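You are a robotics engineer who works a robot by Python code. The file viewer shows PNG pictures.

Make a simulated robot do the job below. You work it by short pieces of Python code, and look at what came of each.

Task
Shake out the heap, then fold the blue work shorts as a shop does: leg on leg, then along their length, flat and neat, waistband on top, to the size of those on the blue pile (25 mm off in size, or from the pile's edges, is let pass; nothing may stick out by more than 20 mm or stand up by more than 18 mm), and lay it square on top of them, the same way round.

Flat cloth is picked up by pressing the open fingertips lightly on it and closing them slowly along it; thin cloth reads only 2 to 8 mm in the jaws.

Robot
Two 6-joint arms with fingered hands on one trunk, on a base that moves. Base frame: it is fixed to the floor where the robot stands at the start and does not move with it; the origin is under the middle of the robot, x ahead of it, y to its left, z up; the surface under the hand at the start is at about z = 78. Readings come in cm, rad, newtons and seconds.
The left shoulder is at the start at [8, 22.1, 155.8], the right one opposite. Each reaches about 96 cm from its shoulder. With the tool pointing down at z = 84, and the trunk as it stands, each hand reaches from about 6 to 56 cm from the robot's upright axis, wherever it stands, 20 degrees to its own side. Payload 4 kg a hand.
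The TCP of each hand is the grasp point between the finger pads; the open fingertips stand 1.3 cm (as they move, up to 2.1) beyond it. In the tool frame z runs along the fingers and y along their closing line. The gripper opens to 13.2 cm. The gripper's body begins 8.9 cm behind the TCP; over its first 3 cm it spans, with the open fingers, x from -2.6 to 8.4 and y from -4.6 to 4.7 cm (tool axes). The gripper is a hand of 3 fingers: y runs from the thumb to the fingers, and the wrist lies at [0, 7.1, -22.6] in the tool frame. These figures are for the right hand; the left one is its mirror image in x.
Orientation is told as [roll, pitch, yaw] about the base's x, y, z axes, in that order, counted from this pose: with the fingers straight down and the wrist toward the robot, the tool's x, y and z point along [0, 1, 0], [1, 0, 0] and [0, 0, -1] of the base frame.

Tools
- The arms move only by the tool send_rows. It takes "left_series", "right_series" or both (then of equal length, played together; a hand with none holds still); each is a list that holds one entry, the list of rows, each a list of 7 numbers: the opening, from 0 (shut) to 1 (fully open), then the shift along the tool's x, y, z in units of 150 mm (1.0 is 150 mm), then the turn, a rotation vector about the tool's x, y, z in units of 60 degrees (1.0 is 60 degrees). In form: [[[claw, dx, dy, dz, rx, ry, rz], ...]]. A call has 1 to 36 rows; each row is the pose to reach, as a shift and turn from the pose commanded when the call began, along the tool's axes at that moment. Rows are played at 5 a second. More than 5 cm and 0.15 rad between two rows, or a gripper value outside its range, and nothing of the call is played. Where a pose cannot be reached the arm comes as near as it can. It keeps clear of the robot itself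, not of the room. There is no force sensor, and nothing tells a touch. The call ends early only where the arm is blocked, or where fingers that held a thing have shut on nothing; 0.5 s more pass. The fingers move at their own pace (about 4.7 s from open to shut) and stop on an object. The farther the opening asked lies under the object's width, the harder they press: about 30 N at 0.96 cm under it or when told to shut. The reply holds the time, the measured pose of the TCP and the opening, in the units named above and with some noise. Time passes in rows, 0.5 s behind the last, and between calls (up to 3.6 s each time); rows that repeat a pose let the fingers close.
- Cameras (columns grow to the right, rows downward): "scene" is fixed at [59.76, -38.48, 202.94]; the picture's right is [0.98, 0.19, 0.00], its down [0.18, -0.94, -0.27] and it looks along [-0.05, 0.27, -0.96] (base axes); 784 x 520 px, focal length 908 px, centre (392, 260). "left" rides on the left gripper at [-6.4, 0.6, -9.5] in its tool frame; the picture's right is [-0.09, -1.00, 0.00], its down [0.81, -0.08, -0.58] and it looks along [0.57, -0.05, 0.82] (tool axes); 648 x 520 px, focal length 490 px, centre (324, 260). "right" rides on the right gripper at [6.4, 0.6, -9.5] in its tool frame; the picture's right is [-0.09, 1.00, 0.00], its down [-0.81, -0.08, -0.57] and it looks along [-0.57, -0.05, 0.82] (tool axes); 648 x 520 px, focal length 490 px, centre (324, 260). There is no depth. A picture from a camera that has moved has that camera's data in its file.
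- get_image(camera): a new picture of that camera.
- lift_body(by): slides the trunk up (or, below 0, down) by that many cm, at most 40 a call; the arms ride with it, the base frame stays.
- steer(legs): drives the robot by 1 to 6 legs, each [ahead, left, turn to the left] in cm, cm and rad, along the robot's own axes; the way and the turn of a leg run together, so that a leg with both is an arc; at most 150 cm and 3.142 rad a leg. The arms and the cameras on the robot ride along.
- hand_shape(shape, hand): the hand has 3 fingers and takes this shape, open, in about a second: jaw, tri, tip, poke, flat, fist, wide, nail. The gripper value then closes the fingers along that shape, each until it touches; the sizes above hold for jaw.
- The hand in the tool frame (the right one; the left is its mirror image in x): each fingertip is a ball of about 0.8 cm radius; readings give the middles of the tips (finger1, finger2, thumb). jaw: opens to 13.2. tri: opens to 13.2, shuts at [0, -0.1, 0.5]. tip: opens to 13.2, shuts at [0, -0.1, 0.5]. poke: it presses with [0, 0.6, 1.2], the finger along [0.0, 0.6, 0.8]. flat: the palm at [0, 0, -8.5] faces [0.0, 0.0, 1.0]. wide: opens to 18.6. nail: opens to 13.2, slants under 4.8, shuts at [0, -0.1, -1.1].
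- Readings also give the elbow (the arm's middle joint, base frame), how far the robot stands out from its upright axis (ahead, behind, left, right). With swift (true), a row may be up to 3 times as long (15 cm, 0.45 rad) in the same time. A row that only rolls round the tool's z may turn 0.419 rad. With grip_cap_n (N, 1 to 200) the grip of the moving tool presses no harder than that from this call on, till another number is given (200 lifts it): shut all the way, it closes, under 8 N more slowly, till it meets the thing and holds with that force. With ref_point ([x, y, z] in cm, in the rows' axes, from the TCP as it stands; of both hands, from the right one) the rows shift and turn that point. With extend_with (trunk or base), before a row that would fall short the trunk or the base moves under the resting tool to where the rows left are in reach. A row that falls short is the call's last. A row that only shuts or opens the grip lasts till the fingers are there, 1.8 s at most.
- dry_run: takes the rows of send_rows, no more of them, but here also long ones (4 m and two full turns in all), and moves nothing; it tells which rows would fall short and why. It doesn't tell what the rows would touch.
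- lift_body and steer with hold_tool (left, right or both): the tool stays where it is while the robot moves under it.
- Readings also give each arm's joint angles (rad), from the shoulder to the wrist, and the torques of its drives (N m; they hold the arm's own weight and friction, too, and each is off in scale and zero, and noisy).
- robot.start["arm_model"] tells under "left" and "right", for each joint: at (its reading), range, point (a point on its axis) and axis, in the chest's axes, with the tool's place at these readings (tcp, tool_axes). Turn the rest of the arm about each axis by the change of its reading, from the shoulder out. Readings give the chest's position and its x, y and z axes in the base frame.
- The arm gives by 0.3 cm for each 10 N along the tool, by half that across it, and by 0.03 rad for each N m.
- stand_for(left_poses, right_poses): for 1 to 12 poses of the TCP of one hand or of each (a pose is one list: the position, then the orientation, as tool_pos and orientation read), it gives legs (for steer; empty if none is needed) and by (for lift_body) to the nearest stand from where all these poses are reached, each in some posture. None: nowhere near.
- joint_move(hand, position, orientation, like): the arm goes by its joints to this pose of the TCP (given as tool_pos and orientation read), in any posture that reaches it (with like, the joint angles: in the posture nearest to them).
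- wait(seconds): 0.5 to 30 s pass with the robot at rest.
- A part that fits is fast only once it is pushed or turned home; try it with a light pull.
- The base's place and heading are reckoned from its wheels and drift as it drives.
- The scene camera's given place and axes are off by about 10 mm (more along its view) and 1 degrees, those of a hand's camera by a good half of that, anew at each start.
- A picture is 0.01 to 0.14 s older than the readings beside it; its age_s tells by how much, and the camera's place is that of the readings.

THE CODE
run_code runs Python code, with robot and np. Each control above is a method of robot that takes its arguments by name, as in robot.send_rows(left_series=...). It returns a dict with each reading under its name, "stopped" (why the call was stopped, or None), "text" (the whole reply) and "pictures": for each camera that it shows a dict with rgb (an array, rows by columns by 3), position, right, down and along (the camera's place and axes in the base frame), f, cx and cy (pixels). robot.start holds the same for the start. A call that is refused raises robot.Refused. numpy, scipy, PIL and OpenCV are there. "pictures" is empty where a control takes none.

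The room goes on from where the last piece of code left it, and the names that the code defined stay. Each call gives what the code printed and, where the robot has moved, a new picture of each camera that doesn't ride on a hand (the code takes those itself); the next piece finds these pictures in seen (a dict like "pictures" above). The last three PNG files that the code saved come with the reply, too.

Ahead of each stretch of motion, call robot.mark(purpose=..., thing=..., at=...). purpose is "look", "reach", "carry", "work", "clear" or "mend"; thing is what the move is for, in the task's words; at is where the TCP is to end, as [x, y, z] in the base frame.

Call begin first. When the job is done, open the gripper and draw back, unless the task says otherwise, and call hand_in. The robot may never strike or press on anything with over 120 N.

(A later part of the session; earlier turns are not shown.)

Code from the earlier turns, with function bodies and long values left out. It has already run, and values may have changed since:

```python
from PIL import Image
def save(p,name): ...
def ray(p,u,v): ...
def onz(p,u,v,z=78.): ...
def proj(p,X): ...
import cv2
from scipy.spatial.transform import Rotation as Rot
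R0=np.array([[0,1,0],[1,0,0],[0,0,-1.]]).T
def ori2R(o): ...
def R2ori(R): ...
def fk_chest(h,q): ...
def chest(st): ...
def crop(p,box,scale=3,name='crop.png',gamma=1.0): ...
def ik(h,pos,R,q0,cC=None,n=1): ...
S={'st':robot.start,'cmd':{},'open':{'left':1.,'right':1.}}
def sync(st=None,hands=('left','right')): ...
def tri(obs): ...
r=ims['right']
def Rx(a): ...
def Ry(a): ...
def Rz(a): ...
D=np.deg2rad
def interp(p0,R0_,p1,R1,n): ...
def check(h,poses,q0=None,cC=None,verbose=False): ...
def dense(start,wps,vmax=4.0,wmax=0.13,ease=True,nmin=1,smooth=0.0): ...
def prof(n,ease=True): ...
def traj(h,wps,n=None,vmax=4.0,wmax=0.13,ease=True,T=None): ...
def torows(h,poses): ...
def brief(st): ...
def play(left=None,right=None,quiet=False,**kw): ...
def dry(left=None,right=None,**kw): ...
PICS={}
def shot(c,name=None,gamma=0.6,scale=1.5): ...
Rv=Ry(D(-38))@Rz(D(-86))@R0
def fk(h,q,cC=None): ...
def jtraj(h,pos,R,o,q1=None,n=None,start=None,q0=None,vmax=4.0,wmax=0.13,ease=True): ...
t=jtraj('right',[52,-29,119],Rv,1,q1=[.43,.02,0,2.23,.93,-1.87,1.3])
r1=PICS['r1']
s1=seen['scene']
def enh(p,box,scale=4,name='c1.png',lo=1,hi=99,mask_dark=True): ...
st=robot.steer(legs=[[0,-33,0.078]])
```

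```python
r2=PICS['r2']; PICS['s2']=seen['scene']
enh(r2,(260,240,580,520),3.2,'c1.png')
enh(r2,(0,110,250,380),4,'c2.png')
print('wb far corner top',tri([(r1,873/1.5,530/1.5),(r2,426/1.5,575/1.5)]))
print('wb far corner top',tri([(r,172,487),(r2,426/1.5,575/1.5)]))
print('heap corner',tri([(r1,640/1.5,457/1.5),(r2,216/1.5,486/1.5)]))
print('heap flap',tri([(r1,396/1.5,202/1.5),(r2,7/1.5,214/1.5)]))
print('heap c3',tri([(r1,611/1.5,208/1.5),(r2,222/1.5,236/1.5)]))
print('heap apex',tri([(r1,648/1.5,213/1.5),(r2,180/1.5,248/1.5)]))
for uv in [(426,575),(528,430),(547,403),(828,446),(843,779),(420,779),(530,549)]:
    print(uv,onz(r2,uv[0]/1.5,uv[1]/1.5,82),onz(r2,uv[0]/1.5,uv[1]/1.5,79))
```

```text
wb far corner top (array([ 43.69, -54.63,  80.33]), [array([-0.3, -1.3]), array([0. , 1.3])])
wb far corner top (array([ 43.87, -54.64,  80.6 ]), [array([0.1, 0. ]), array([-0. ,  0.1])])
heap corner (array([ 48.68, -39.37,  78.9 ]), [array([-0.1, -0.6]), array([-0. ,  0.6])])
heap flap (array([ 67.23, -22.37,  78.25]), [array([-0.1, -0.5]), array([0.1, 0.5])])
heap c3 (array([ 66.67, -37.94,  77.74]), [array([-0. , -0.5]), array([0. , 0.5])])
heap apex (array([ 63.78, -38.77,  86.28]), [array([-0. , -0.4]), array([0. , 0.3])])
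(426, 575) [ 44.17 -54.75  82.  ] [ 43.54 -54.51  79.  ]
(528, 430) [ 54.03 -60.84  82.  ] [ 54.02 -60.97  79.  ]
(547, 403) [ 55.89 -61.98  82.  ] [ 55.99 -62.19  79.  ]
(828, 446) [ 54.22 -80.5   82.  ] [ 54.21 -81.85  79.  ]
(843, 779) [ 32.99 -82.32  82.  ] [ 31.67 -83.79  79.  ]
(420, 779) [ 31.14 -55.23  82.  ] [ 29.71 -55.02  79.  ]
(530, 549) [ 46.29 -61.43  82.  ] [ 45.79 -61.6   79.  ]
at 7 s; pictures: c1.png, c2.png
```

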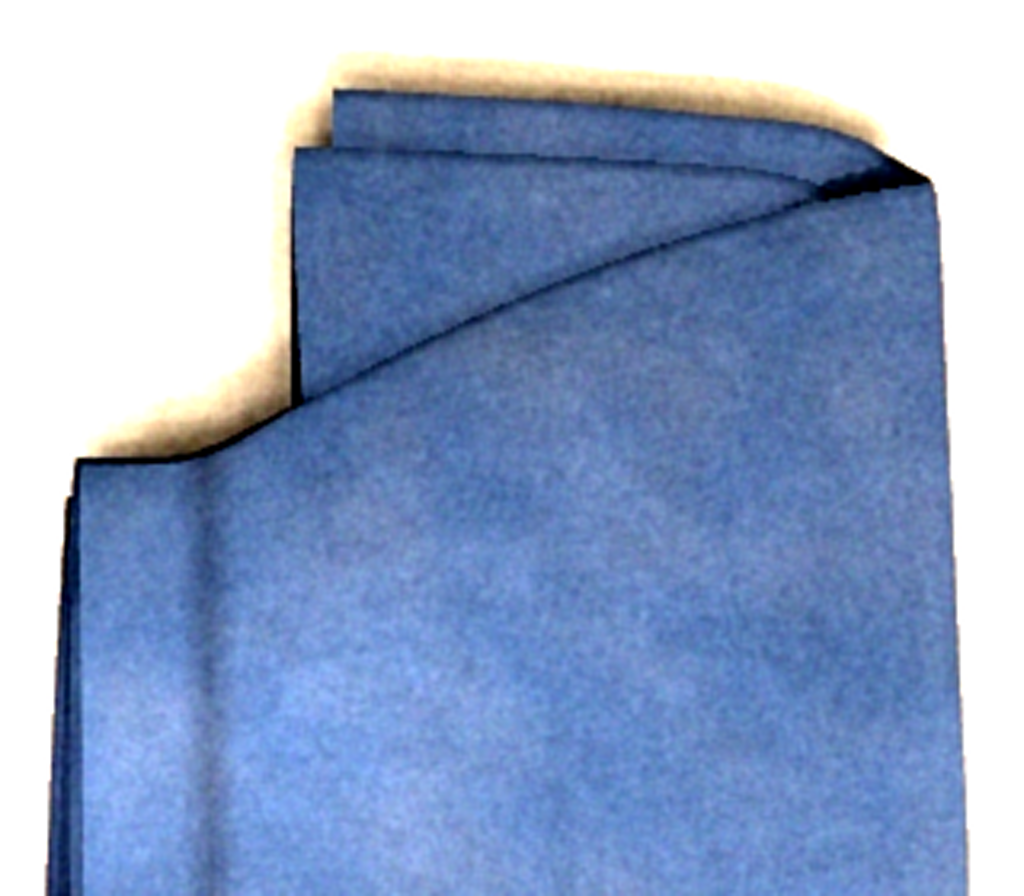

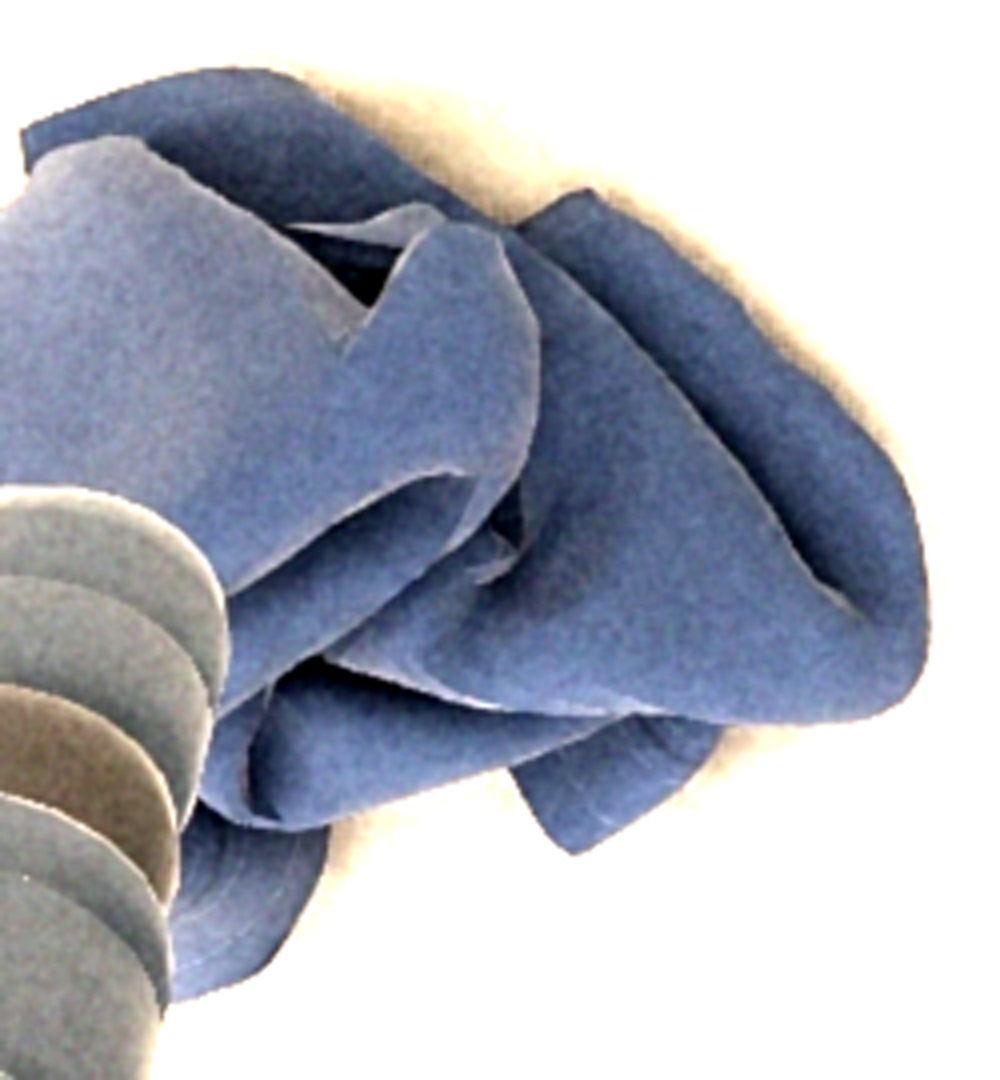

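```python
TH=0.078
def RR(h,yaw,pitch=0.,roll=0.):
    # yaw about vertical (deg, table frame), then pitch forward (deg), then roll about ahead axis (deg, + = fingers point left)
    return Rz(TH)@Rx(D(roll))@Ry(D(-pitch))@Rz(D(yaw))@R0
R=RR('right',-80,32)
t=traj('right',[([41,-53,112],R,0.75)])
print(len(t),check('right',t))
robot.mark(purpose='reach',thing='corner of the blue work shorts',at=[41,-53,112])
play(right=t)
r3=shot('right','r3')
```

```text
6 (array([ 0.37, -0.41,  0.  ,  2.44,  0.81, -1.83,  1.13]), np.float64(0.0), np.float64(0.1))
t 8.9 stopped None base [0.89, -33.43, 0.077] chest z 155.82
  left [59.31, -6.57, 94.21] [0.0, 0.002, 0.077] w 13.18 q [ 0.    0.69  0.    0.62  0.   -2.01  0.  ]
  right [41.0, -52.83, 112.04] [0.555, -0.094, -1.344] w 9.18 q [ 0.38 -0.42  0.    2.45  0.82 -1.83  1.12]
at 9 s; pictures: scene, r3.png
```

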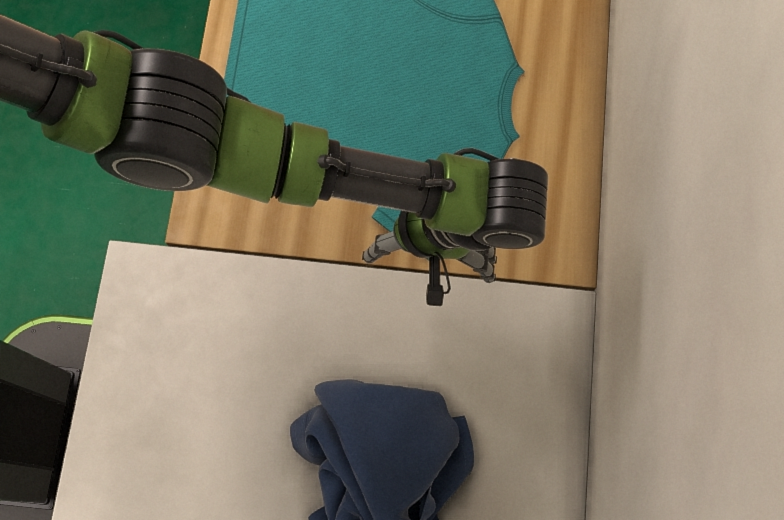

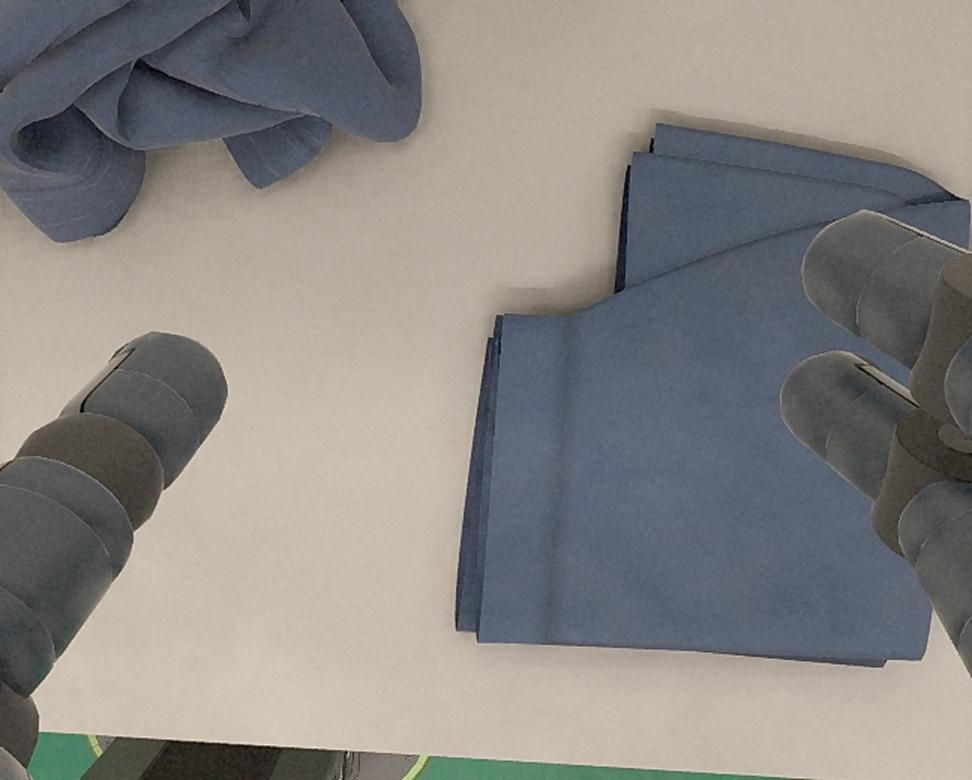

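```python
enh(r3,(0,50,240,175),4.5,'c1.png')
k=1/1.5
print('wb corner',tri([(r3,503*k,314*k),(r2,426*k,575*k)]))
print('leg1',tri([(r3,634*k,152*k),(r2,528*k,430*k)]))
print('leg2',tri([(r3,657*k,124*k),(r2,547*k,403*k)]))
print('fold far',tri([(r3,967*k,201*k),(r2,828*k,446*k)]))
print('corner',tri([(r3,260*k,188*k),(r2,216*k,486*k),(r1,640*k,457*k)]))
def toT(p): return Rz(-TH)@np.array(p,float)
def frT(p): return Rz(TH)@np.array(p,float)
for n,uv,z in [('wb far',(503,314),80.4),('wb near',(480,641),80.4),('fold near',(921,660),80.2),('fold far',(967,201),80.2),('leg1',(634,152),80),('leg2',(657,124),79),('low wb near',(456,631),78.5),('low fold near',(884,667),78.5),('band',(574,312),80.4),('edge1',(40,733),77.8),('edge2',(750,778),77.8)]:
    P=onz(r3,uv[0]*k,uv[1]*k,z); print(n,P,toT(P))
def ortho(p,xr,yr,z=78.,res=12,name='o.png',gamma=0.6,grid=5,ret=False,marks=(),norm=False):
    xs=np.arange(xr[1],xr[0],-1/res); ys=np.arange(yr[1],yr[0],-1/res)
    X,Y=np.meshgrid(xs,ys,indexing='ij'); P=np.stack([X,Y,np.full_like(X,z)],-1)@Rz(TH).T
    uv=proj(p,P).astype(np.float32)
    im=cv2.remap(p['rgb'],uv[...,0]-.5,uv[...,1]-.5,cv2.INTER_CUBIC)
    if ret: return im
    im=(np.clip(im/255.,0,1)**gamma*255).astype(np.uint8).copy()
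    for x in range(int(np.ceil(xr[0]/grid))*grid,int(xr[1])+1,grid):
        v=int((xr[1]-x)*res); cv2.putText(im,str(x),(2,v-2),0,.45,(255,0,0),1)
        for y in range(int(np.ceil(yr[0]/grid))*grid,int(yr[1])+1,grid):
            u=int((yr[1]-y)*res); cv2.drawMarker(im,(u,v),(255,60,0),cv2.MARKER_CROSS,7,1)
    for y in range(int(np.ceil(yr[0]/grid))*grid,int(yr[1])+1,grid):
        cv2.putText(im,str(y),(int((yr[1]-y)*res)-12,12),0,.45,(255,0,0),1)
    for m in marks: cv2.circle(im,(int((yr[1]-m[1])*res),int((xr[1]-m[0])*res)),4,(0,255,0),1)
    Image.fromarray(im).save(name)
ortho(r3,(10,60),(-90,-28),80.4,16,'o1.png')
ortho(r2,(10,60),(-90,-28),80.4,16,'o2.png')
```

```text
wb corner (array([ 43.88, -54.79,  80.91]), [array([-1.3, -1. ]), array([1.2, 0.7])])
leg1 (array([ 54.02, -60.9 ,  81.33]), [array([-0.3, -0.3]), array([0.3, 0.2])])
leg2 (array([ 55.92, -62.07,  80.89]), [array([-0.2, -0.2]), array([0.1, 0.1])])
fold far (array([ 54.24, -80.65,  81.58]), [array([0.4, 0.3]), array([-0.4, -0.3])])
corner (array([ 48.82, -39.51,  79.04]), [array([-3. ,  2.6]), array([ 0.9, -0.7]), array([ 1.4, -2. ])])
wb far [ 43.84 -54.94  80.4 ] [ 39.43 -58.19  80.4 ]
wb near [ 24.35 -56.47  80.4 ] [ 19.88 -58.2   80.4 ]
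fold near [ 26.62 -83.77  80.2 ] [ 20.01 -85.59  80.2 ]
fold far [ 54.69 -81.53  80.2 ] [ 48.17 -85.54  80.2 ]
leg1 [ 54.4  -61.19  80.  ] [ 49.47 -65.25  80.  ]
leg2 [ 56.56 -62.51  79.  ] [ 51.52 -66.73  79.  ]
low wb near [ 24.04 -55.07  78.5 ] [ 19.68 -56.78  78.5 ]
low fold near [ 25.28 -82.66  78.5 ] [ 18.76 -84.37  78.5 ]
band [ 44.58 -59.06  80.4 ] [ 39.84 -62.35  80.4 ]
edge1 [ 14.02 -30.42  77.8 ] [ 11.61 -31.42  77.8 ]
edge2 [ 16.59 -75.53  77.8 ] [ 10.65 -76.6   77.8 ]
at 9 s; pictures: c1.png, o1.png, o2.png
```

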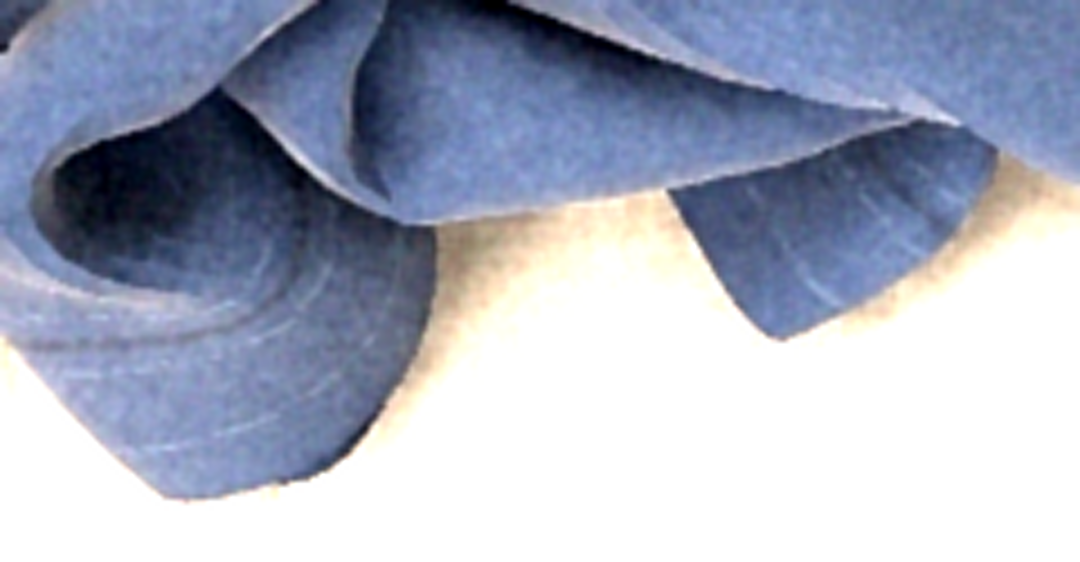

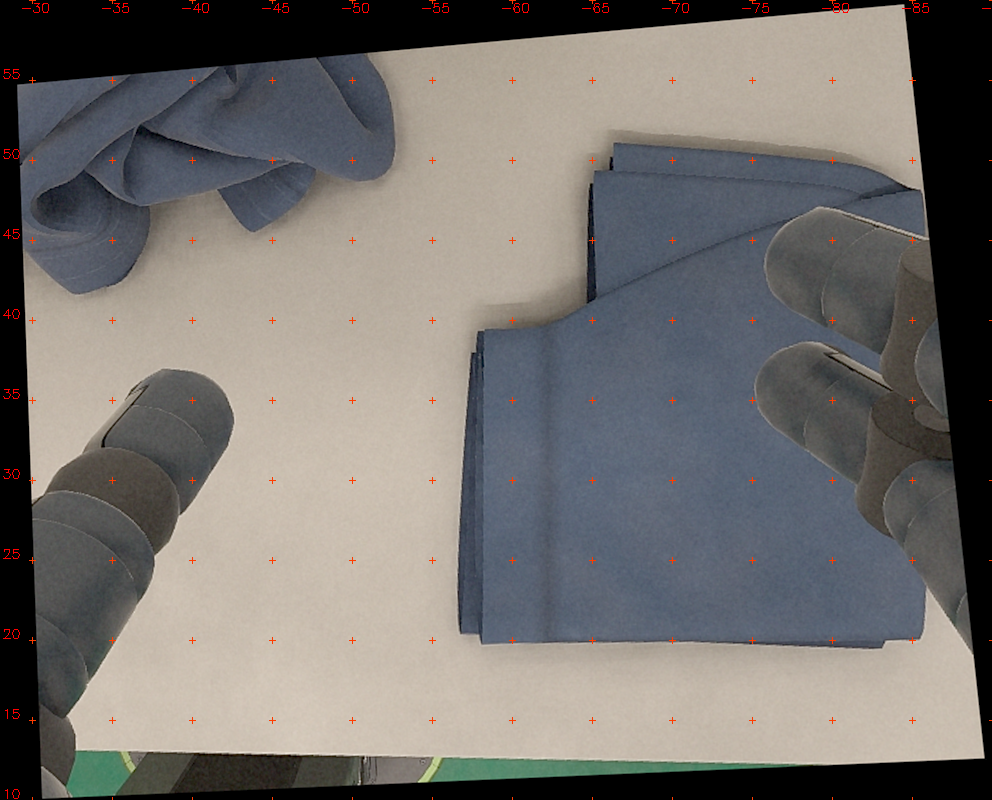

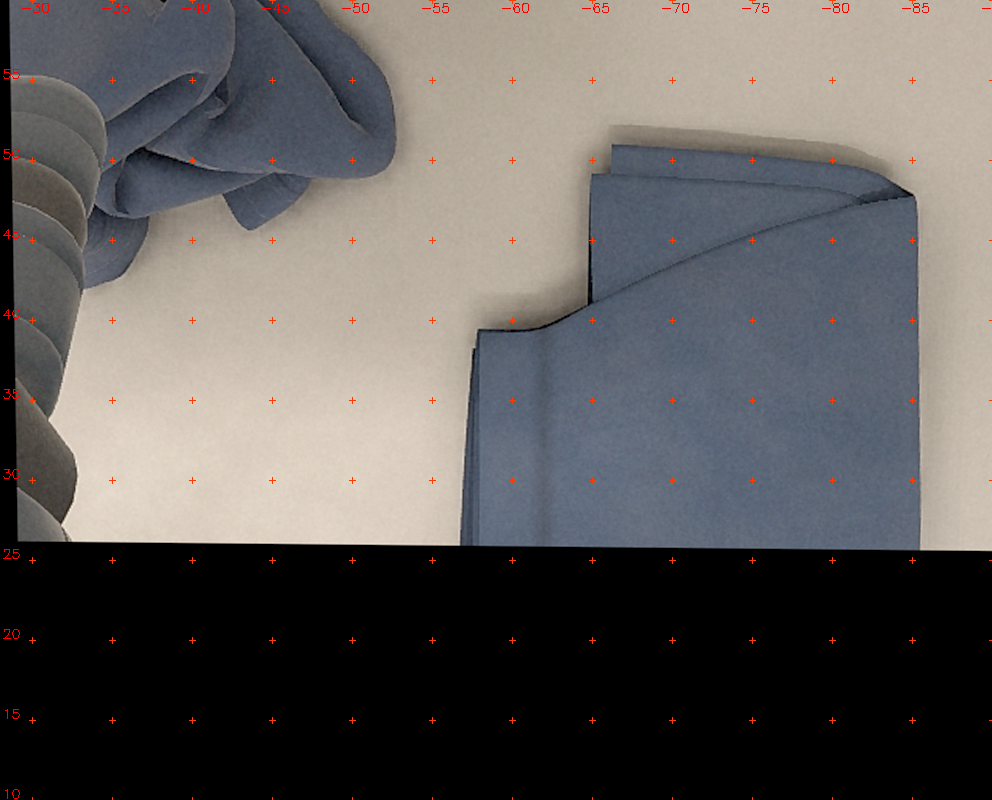

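```python
def zoom(p,box,scale,name=None,pts=(),lo=1,hi=99,step=10):
    a=p['rgb'][box[1]:box[3],box[0]:box[2]].astype(np.float32)
    a=cv2.GaussianBlur(a,(0,0),0.5); g=a.mean(2); m=(a[...,2]>a[...,0])
    if m.sum()<20: m=np.ones_like(m)
    l,h=np.percentile(g[m],[lo,hi]); a=np.clip((a-l*.6)/(h*1.35-l*.6),0,1)*255
    a=np.clip(cv2.resize(a,None,fx=scale,fy=scale,interpolation=cv2.INTER_CUBIC),0,255).astype(np.uint8).copy()
    for u in range(-(-box[0]//step)*step,box[2],step):
        x=int((u-box[0])*scale); cv2.line(a,(x,0),(x,6),(255,0,0),1)
        if u%(2*step)==0: cv2.putText(a,str(u),(x-12,18),0,.4,(255,0,0),1)
    for v in range(-(-box[1]//step)*step,box[3],step):
        y=int((v-box[1])*scale); cv2.line(a,(0,y),(6,y),(255,0,0),1)
        if v%(2*step)==0: cv2.putText(a,str(v),(8,y+4),0,.4,(255,0,0),1)
    for q in pts:
        u,v=proj(p,q); cv2.circle(a,(int((u-box[0])*scale),int((v-box[1])*scale)),4,(0,255,0),1)
    if name: Image.fromarray(a).save(name)
    return a
zoom(r1,(270,250,480,365),5.5,'c1.png')
zoom(r3,(0,50,240,175),5,'c2.png')
zoom(seen['scene'],(280,390,360,520),7,'c3.png')
print(tri([(r1,316,351),(r3,38,161)]))
print(tri([(r1,316,351),(r3,38,161),(s1,291,428)]))
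```

```text
(array([ 44.04, -27.78,  77.79]), [array([ 0.9, -2.4]), array([-1.6,  2.4])])
(array([ 44.12, -28.61,  79.01]), [array([ 8.5, -1.6]), array([0.6, 1. ]), array([ 1., -7.])])
at 9 s; pictures: c1.png, c2.png, c3.png
```

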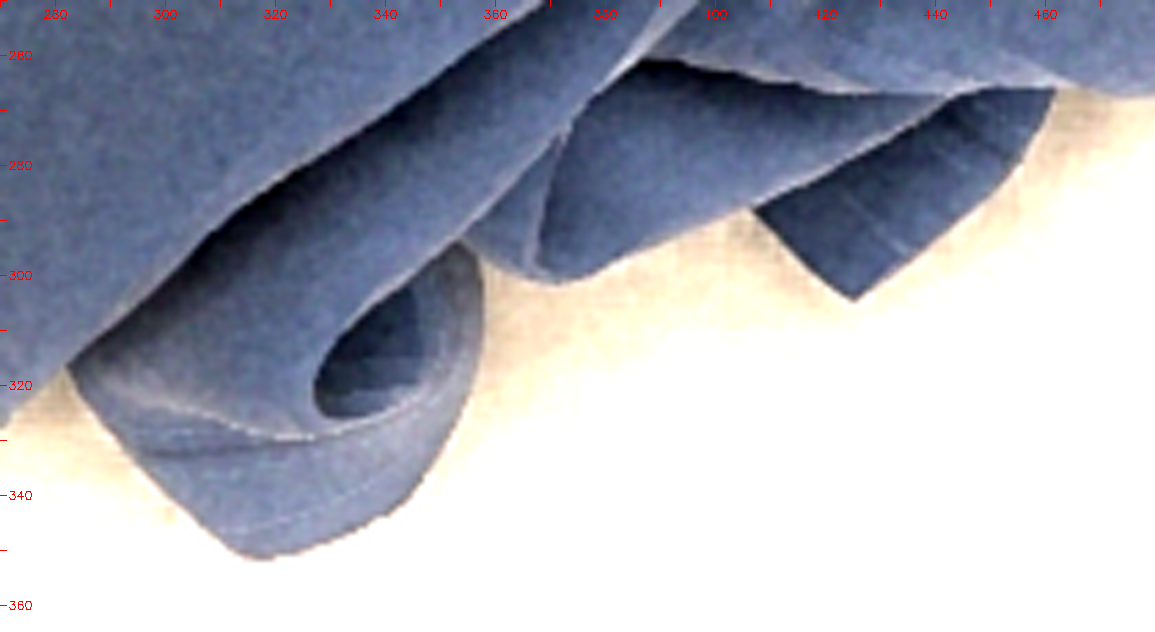

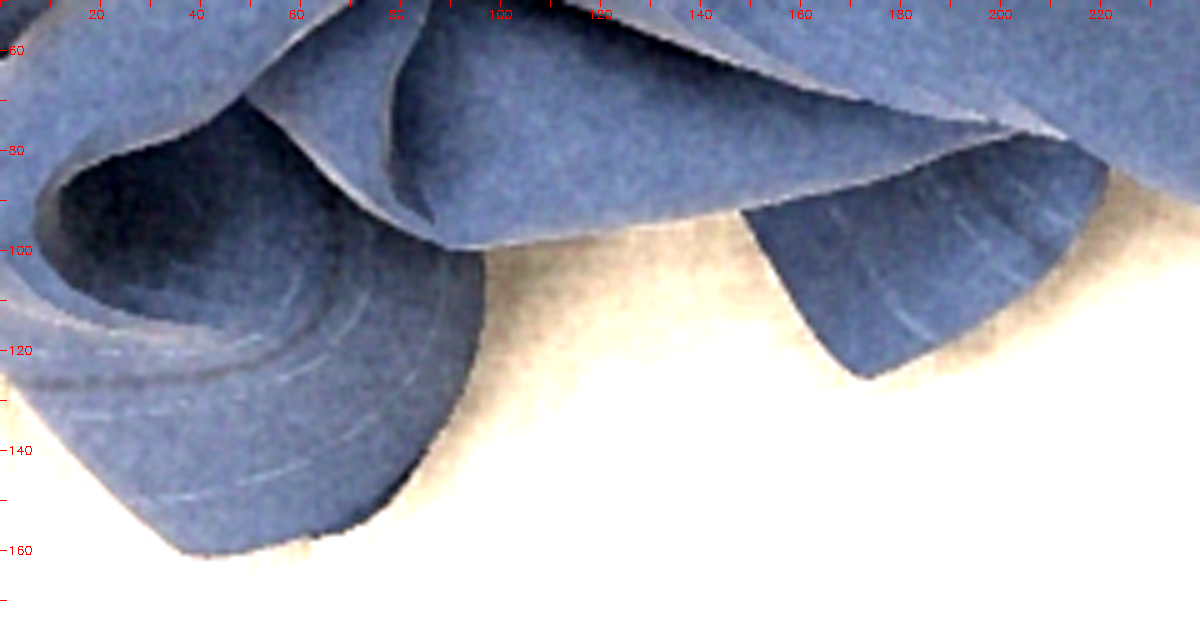

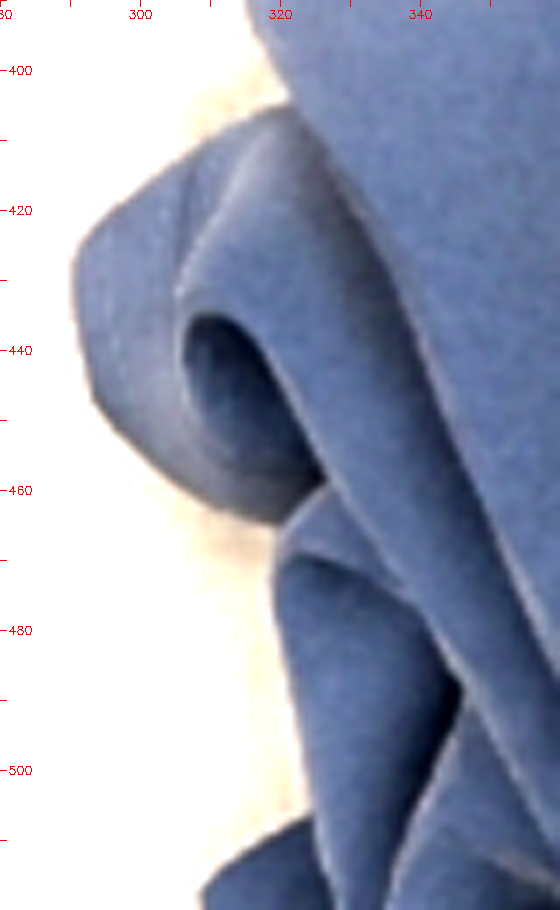

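```python
for n,o in dict(tip=[(r1,425,304),(r3,173,126),(r2,144,324)],foldtip=[(r1,368,300),(r3,88,99)],meet=[(r1,447,267),(r3,208,76)],st1=[(r1,434,296),(r3,187,118)],dark=[(r1,454,277),(r3,211,102)]).items():
    X,e=tri(o); print(n,toT(X),e)
print(S['st']['right_fingertips'],S['st']['right_gripper_width'])
def tcp_for_thumb(tipT,R,w):
    # TCP such that the thumb tip centre is at tipT (table frame) at opening w (cm)
    return frT(tipT)-R@np.array([0,-(0.87+w/2),0.45+0.8*(1-((w-6.6)/6.6)**2)])
Rg=RR('right',0,0); Rg=Rz(TH)@Rz(D(-8))@Ry(D(-52))@R0
pg=tcp_for_thumb([41.0,-42.5,81.0],Rg,2.6); print(pg,toT(pg))
t=traj('right',[(frT([38,-46,95]),Rz(TH)@Rz(D(-4))@Ry(D(-48))@Rz(D(-25))@R0,0.35),(pg,Rg,0.2)],vmax=3.0,wmax=.11)
print(len(t),check('right',t)); dry(right=t)
```

```text
tip [ 45.61 -43.08  78.72] [array([ 1.4, -1.5]), array([-3. ,  2.4]), array([ 0.9, -1. ])]
foldtip [ 46.76 -36.9   81.43] [array([ 0.9, -2.2]), array([-1.5,  2.4])]
meet [ 49.71 -45.9   79.21] [array([ 3.2, -6. ]), array([-4.5,  6.7])]
st1 [ 46.48 -44.23  78.17] [array([ 1.3, -2.8]), array([-2.,  3.])]
dark [ 48.15 -46.41  78.41] [array([ 0.7, -1.4]), array([-1. ,  1.5])]
[[1.19, 5.21, 0.61], [-1.16, 5.23, 0.64], [0.01, -4.98, 0.58]] 9.18
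[ 44.77 -39.21  83.3 ] [ 41.58 -42.58  83.3 ]
15 (array([-0.59, -0.22,  0.  ,  1.42, -0.16, -1.06,  0.8 ]), np.float64(0.0), np.float64(0.13))
every row is in reach
right fingertips at the last pose, as now bent (base frame): [[48.6, -38.1, 87.2], [48.5, -40.5, 87.2], [41.9, -38.9, 78.8]]
at 9 s; pictures: scene
```

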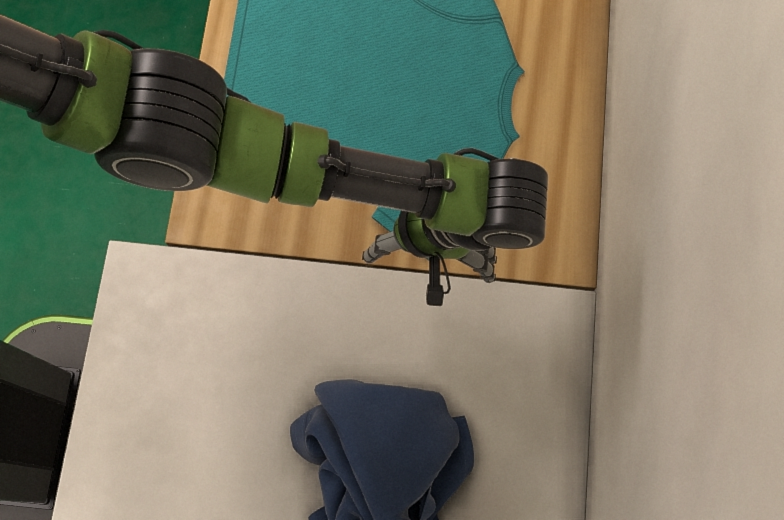

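```python
def tcp_for_thumb(tipT,R,w):
    return frT(tipT)-R@np.array([0,-(0.87+w/2),0.5])
pg=tcp_for_thumb([41.0,-42.5,80.6],Rg,2.6)
t=traj('right',[(frT([38,-46,95]),Rz(TH)@Rz(D(-4))@Ry(D(-48))@Rz(D(-25))@R0,0.3),(pg,Rg,0.2)],vmax=3.0,wmax=.11)
robot.mark(purpose='reach',thing='waistband corner of the blue work shorts',at=pg.tolist())
st=play(right=t)
print(st['right_fingertips'],st['right_joint torques'])
r4=shot('right','r4')
def tips(h,st=None):
    st=st or S['st']; R=ori2R(st[h+'_orientation']); return np.array([toT(np.array(st[h+'_tool_pos'])+R@np.array(f)) for f in st[h+'_fingertips']])
print(tips('right'))
```

```text
t 13.2 stopped None base [0.89, -33.43, 0.077] chest z 155.82
  left [59.3, -6.56, 94.21] [0.0, 0.002, 0.077] w 13.18 q [ 0.    0.69  0.    0.63  0.   -2.01  0.  ]
  right [45.14, -39.08, 82.6] [0.003, -0.908, -0.068] w 2.62 q [-0.59 -0.21  0.    1.4  -0.16 -1.04  0.81]
[[1.26, 2.06, 0.49], [-1.18, 2.05, 0.48], [0.04, -2.19, 0.38]] [0.88, 5.2, 0.3, 7.62, -0.31, 0.52, 0.05]
[[ 43.77 -41.47  83.92]
 [ 43.41 -43.88  83.92]
 [ 40.93 -42.29  80.64]]
at 13 s; pictures: scene, r4.png
```

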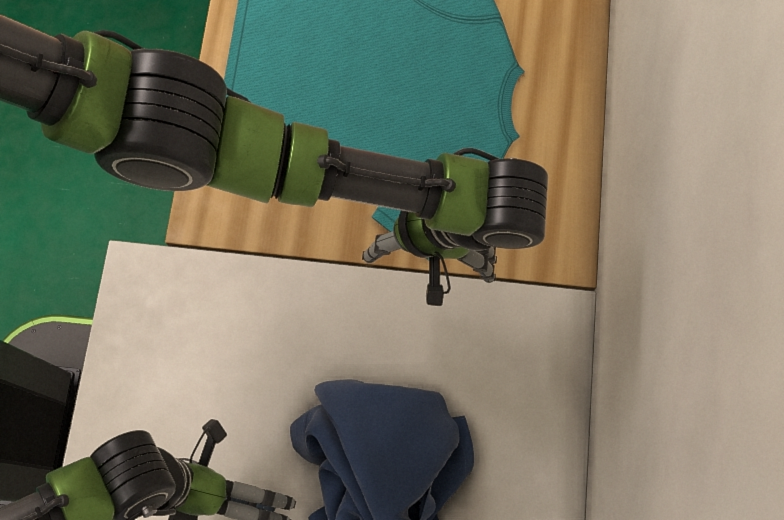

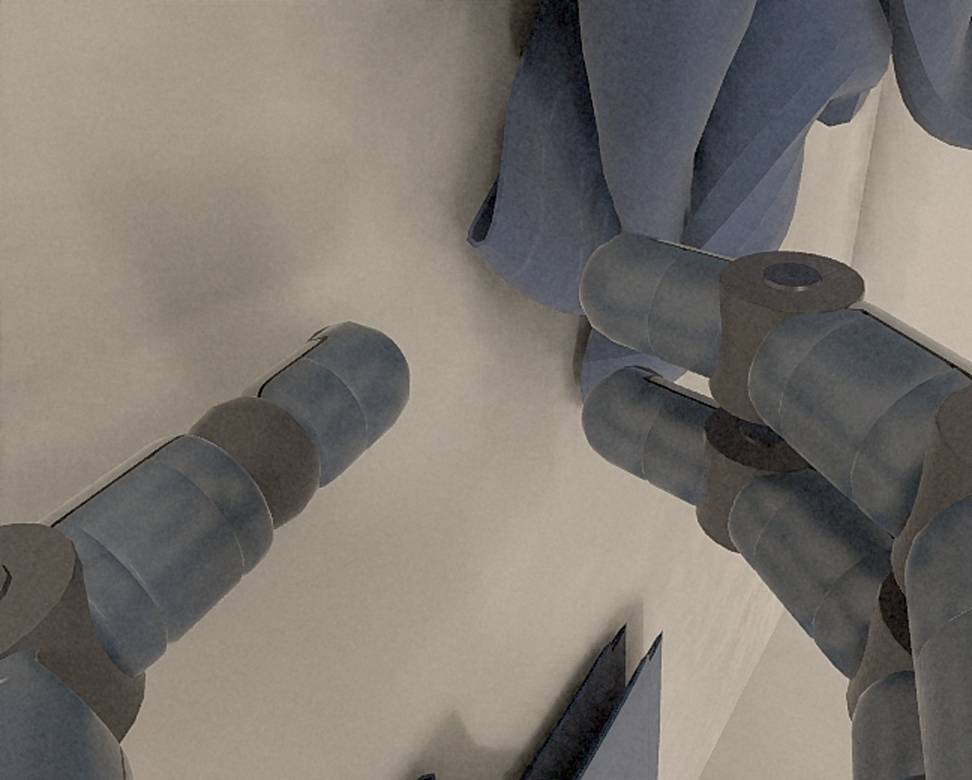

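```python
def inplane(p,u,v,P0,n):
    o,d=ray(p,u,v); t=((P0-o)@n)/(d@n); return o+t*d
st=S['st']; Pt=np.array(st['right_tool_pos']); Rt=ori2R(st['right_orientation'])
for n,uv in dict(tipc=(362,370),dip=(255,462),pip=(50,620),pipout=(0,528),dipout=(205,412),tipout=(330,325)).items():
    X=inplane(r4,uv[0]*k,uv[1]*k,Pt,Rt[:,0]); print(n,Rt.T@(X-Pt),toT(X))
print(proj(r4,frT(tips('right')[2]))*1.5,proj(r4,frT(tips('right')[0]))*1.5,proj(r4,frT(tips('right')[1]))*1.5)
X,e=tri([(r1,425,304),(r3,173,126),(r2,144,324),(r4,474*k,243*k)]);print(toT(X),e)
X,e=tri([(r3,173,126),(r4,474*k,243*k)]);print(toT(X),e)
X,e=tri([(r1,425,304),(r4,474*k,243*k)]);print(toT(X),e)
zoom(r4,(290,0,520,280),3.5,'c1.png')
# pile heights from the side view
print(toT(tri([(r4,661*k,632*k),(r3,657*k,124*k)])[0]),tri([(r4,661*k,632*k),(r3,657*k,124*k)])[1])
print(toT(tri([(r4,661*k,632*k),(r3,634*k,152*k)])[0]),tri([(r4,661*k,632*k),(r3,634*k,152*k)])[1])
print(toT(tri([(r4,626*k,625*k),(r3,657*k,124*k)])[0]),tri([(r4,626*k,625*k),(r3,657*k,124*k)])[1])
zoom(r4,(260,380,480,520),4.5,'c2.png')
```

```text
tipc [-0.   -1.89  0.22] [ 40.97 -42.33  80.97]
dip [-0.   -3.08 -1.89] [ 38.61 -41.99  81.34]
pip [ 0.   -4.73 -4.37] [ 35.67 -41.57  81.56]
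pipout [ 0.   -6.16 -2.85] [ 35.98 -41.61  79.5 ]
dipout [-0.   -4.19 -0.62] [ 38.93 -42.03  79.68]
tipout [-0.   -2.69  1.77] [ 41.7  -42.44  79.4 ]
[344.82 363.74] [610.02 269.54] [608.92 401.7 ]
[ 45.64 -43.15  79.24] [array([ 3. , -1.6]), array([-3.8,  0.9]), array([-0.3, -0.9]), array([-4.9,  1.4])]
[ 45.86 -43.36  79.13] [array([-0.8, -1.2]), array([-2. ,  2.9])]
[ 45.49 -42.82  79.64] [array([0.8, 0.3]), array([-0. , -2.9])]
[ 51.16 -66.4   80.24] [array([-0.4,  0.6]), array([-0.2, -0.6])]
[ 49.84 -64.9   80.63] [array([-5.1,  7.6]), array([-1.9, -6.7])]
[ 51.33 -66.94  78.59] [array([ 2.8, -3.8]), array([0.8, 3.6])]
at 13 s; pictures: c1.png, c2.png
```

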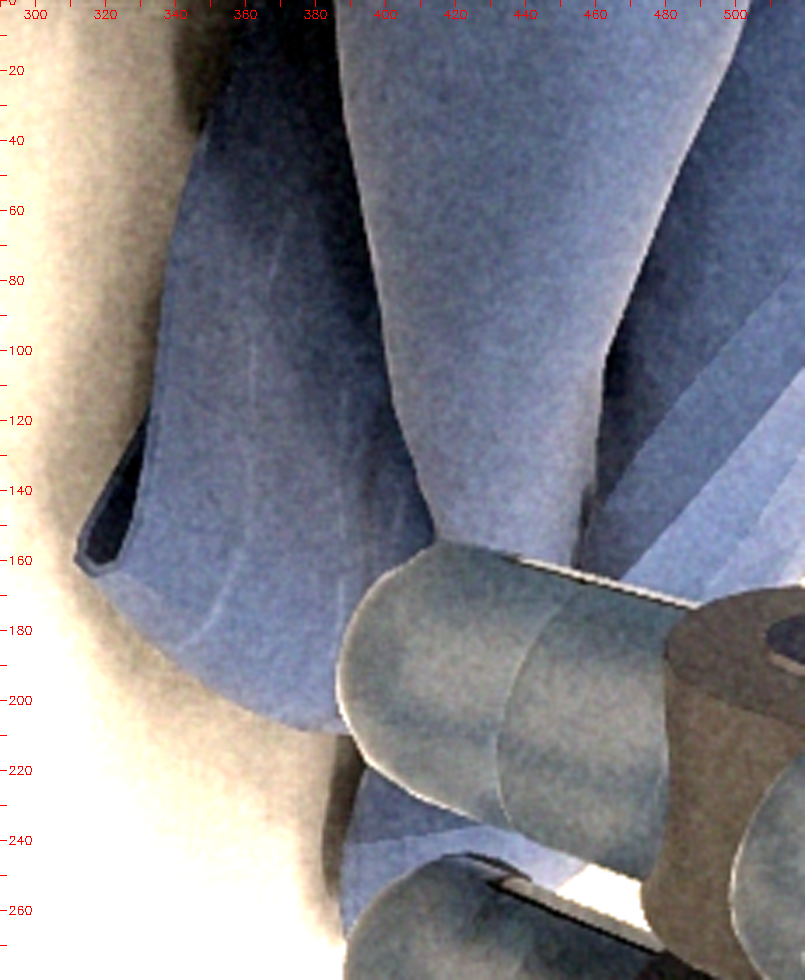

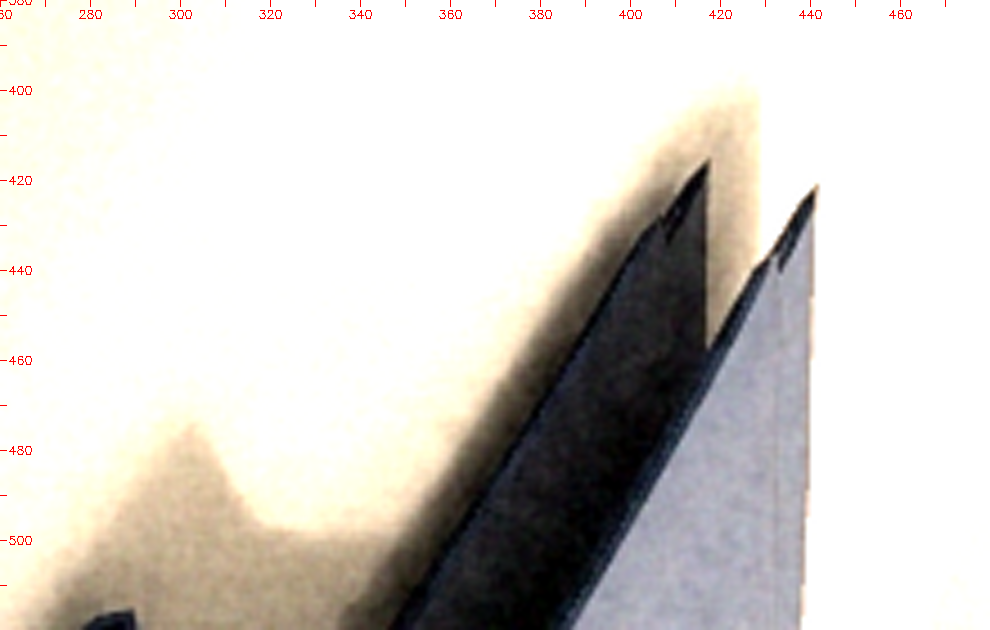

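```python
Rg=Rz(TH)@Rz(D(-8))@Ry(D(-47))@R0
W=lambda w: w/13.18
pa=tcp_for_thumb([43.6,-42.8,78.75],Rg,2.2); pb=tcp_for_thumb([46.7,-43.25,78.75],Rg,1.9)
t=traj('right',[(pa,Rg,W(2.2)),(pb,Rg,W(1.9))],vmax=1.0,wmax=.05)
t+=[(pb,Rg,0.)]*2
robot.mark(purpose='reach',thing='waistband corner of the blue work shorts',at=pb.tolist())
st=play(right=t)
print(st['right_fingertips'],st['right_joint torques']); print(tips('right'))
r5=shot('right','r5')
```

```text
t 17.4 stopped None base [0.89, -33.43, 0.077] chest z 155.82
  left [59.31, -6.55, 94.2] [0.0, 0.002, 0.077] w 13.18 q [ 0.    0.69  0.    0.63  0.   -2.01  0.  ]
  right [50.79, -39.41, 80.4] [0.002, -0.822, -0.066] w 0.0 q [-0.44 -0.04  0.    1.2  -0.08 -1.05  0.62]
[[1.24, -0.46, 0.11], [-1.18, -0.43, 0.16], [-0.06, 0.81, -0.28]] [0.51, 8.26, 0.06, 7.56, -0.24, 0.47, 0.02]
[[ 47.51 -41.99  79.99]
 [ 47.22 -44.39  79.97]
 [ 47.9  -43.36  81.18]]
at 18 s; pictures: scene, r5.png
```

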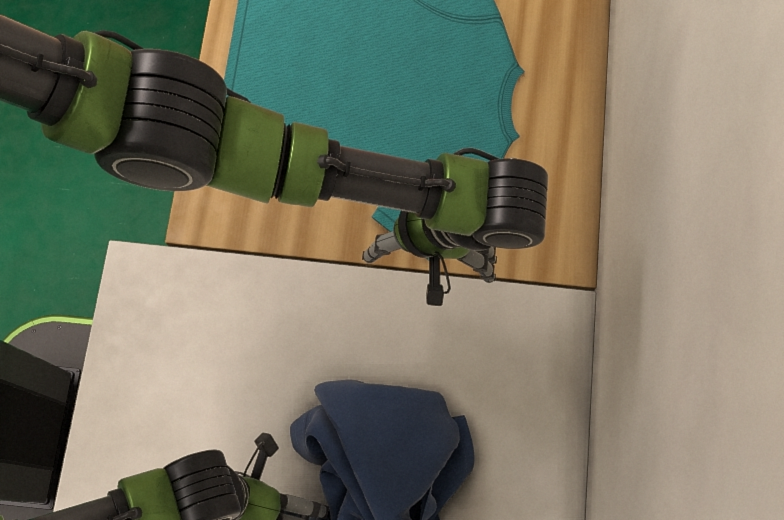

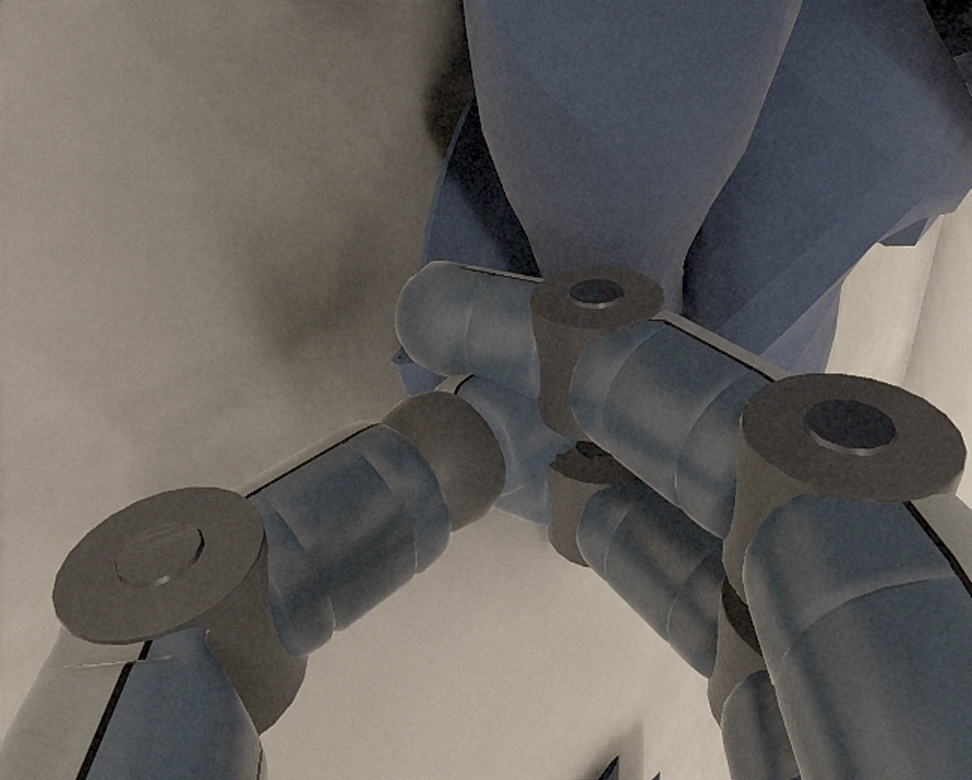

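```python
for z in (78,78.5,79,79.5): print(z,toT(onz(r5,392*k,360*k,z)),toT(onz(r5,425*k,255*k,z)),toT(onz(r5,472*k,95*k,z)))
print(proj(r5,frT([45.6,-43.1,79.2]))*1.5, [proj(r5,frT(x))*1.5 for x in tips('right')])
for z in (78,78.5,79,79.5): print(z,toT(onz(r4,500*k,170*k,z)),toT(onz(r4,520*k,55*k,z)),toT(onz(r4,575*k,312*k,z)))
zoom(r5,(220,100,400,320),4.5,'c1.png')
print(S['st']['text'])
```

```text
78 [ 47.52 -44.03  78.  ] [ 48.88 -42.6   78.  ] [ 50.76 -40.5   78.  ]
78.5 [ 47.23 -43.61  78.5 ] [ 48.51 -42.25  78.5 ] [ 50.3  -40.26  78.5 ]
79 [ 46.93 -43.19  79.  ] [ 48.15 -41.91  79.  ] [ 49.83 -40.03  79.  ]
79.5 [ 46.64 -42.77  79.5 ] [ 47.78 -41.57  79.5 ] [ 49.36 -39.8   79.5 ]
[335.42 409.34] [array([441.83, 296.09]), array([462.25, 423.57]), array([534.37, 377.28])]
78 [ 48.57 -43.04  78.  ] [ 49.99 -40.86  78.  ] [ 50.86 -48.88  78.  ]
78.5 [ 47.99 -42.69  78.5 ] [ 49.35 -40.61  78.5 ] [ 50.18 -48.26  78.5 ]
79 [ 47.41 -42.34  79.  ] [ 48.71 -40.36  79.  ] [ 49.5  -47.65  79.  ]
79.5 [ 46.83 -41.98  79.5 ] [ 48.06 -40.11  79.5 ] [ 48.81 -47.03  79.5 ]
t: 17.4
left_tool_pos: [59.31, -6.55, 94.2]
left_orientation: [0.0, 0.002, 0.077]
left_gripper_width: 13.18
left_shape: jaw
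left_fingertips: [[-1.23, 7.43, 0.54], [1.21, 7.37, 0.45], [-0.03, -7.48, 0.38]]
left_joint angles: [0.0, 0.686, 0.0, 0.628, 0.0, -2.012, 0.0]
left_joint torques: [-0.79, 17.43, -2.29, 10.01, -0.08, -0.52, -0.08]
left_elbow: [34.1, -8.6, 129.2]
right_tool_pos: [50.79, -39.41, 80.4]
right_orientation: [0.002, -0.822, -0.066]
right_gripper_width: 0.0
right_shape: jaw
right_fingertips: [[1.24, -0.46, 0.11], [-1.18, -0.43, 0.16], [-0.06, 0.81, -0.28]]
right_joint angles: [-0.44, -0.037, 0.0, 1.196, -0.077, -1.054, 0.616]
right_joint torques: [0.51, 8.26, 0.06, 7.56, -0.24, 0.47, 0.02]
right_elbow: [12.9, -53.5, 118.2]
right joints allow a turn about the tool's z of: [1.571, -3.84]
trunk travel left (down, up): [-81.1, 2.9]
robot x, y, heading: [0.89, -33.43, 0.077]
stands out: [73.0, 29.0, 29.0, 32.0]
chest position: [1.56, -33.19, 155.82]
chest axes: [[0.997, 0.0771, -0.0026], [-0.0771, 0.997, -0.0002], [0.0025, 0.0004, 1.0]]
at 18 s; pictures: c1.png
```

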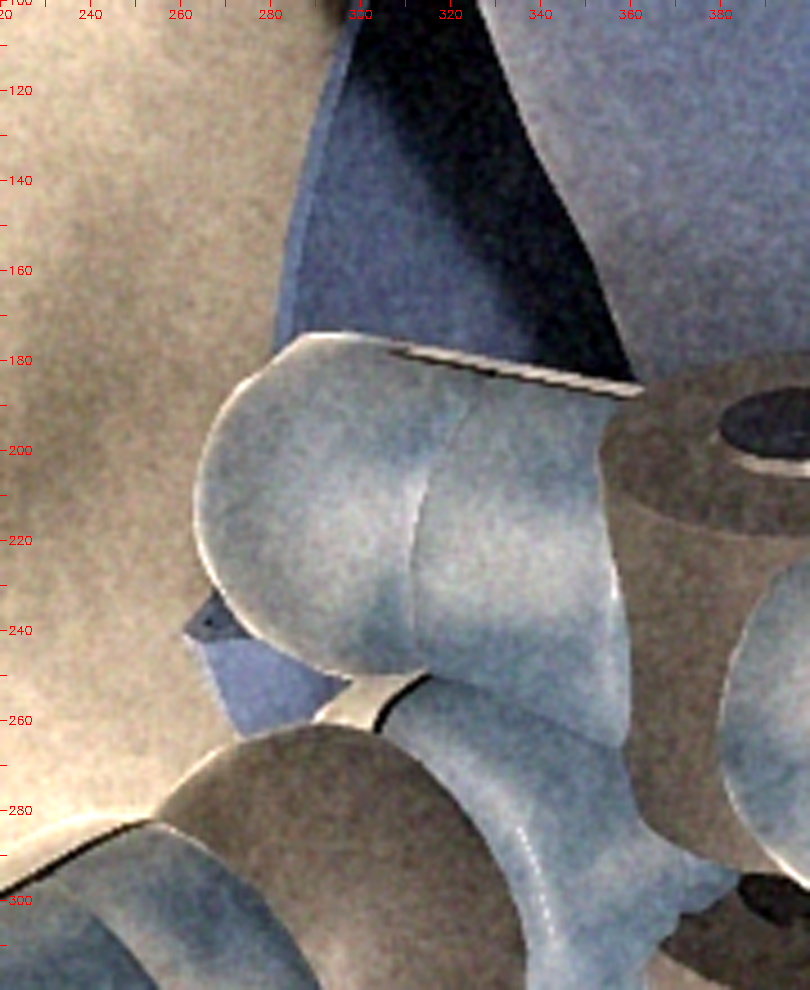

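```python
pc=frT(toT(S['cmd']['right'][0])+np.array([-3.5,0.3,2.0]))
robot.mark(purpose='mend',thing='waistband corner of the blue work shorts',at=pc.tolist())
st=play(right=traj('right',[(pc,Rg,0.)],vmax=1.2))
print(st['right_fingertips'])
r6=shot('right','r6')
```

```text
t 19.2 stopped None base [0.89, -33.43, 0.077] chest z 155.82
  left [59.31, -6.55, 94.2] [0.0, 0.002, 0.077] w 13.18 q [ 0.    0.69  0.    0.63  0.   -2.01  0.  ]
  right [47.3, -39.4, 82.42] [0.002, -0.822, -0.066] w 0.0 q [-0.5  -0.14  0.    1.37 -0.08 -1.13  0.67]
[[1.24, -0.46, 0.11], [-1.18, -0.43, 0.16], [0.0, 0.3, -0.13]]
at 19 s; pictures: scene, r6.png
```

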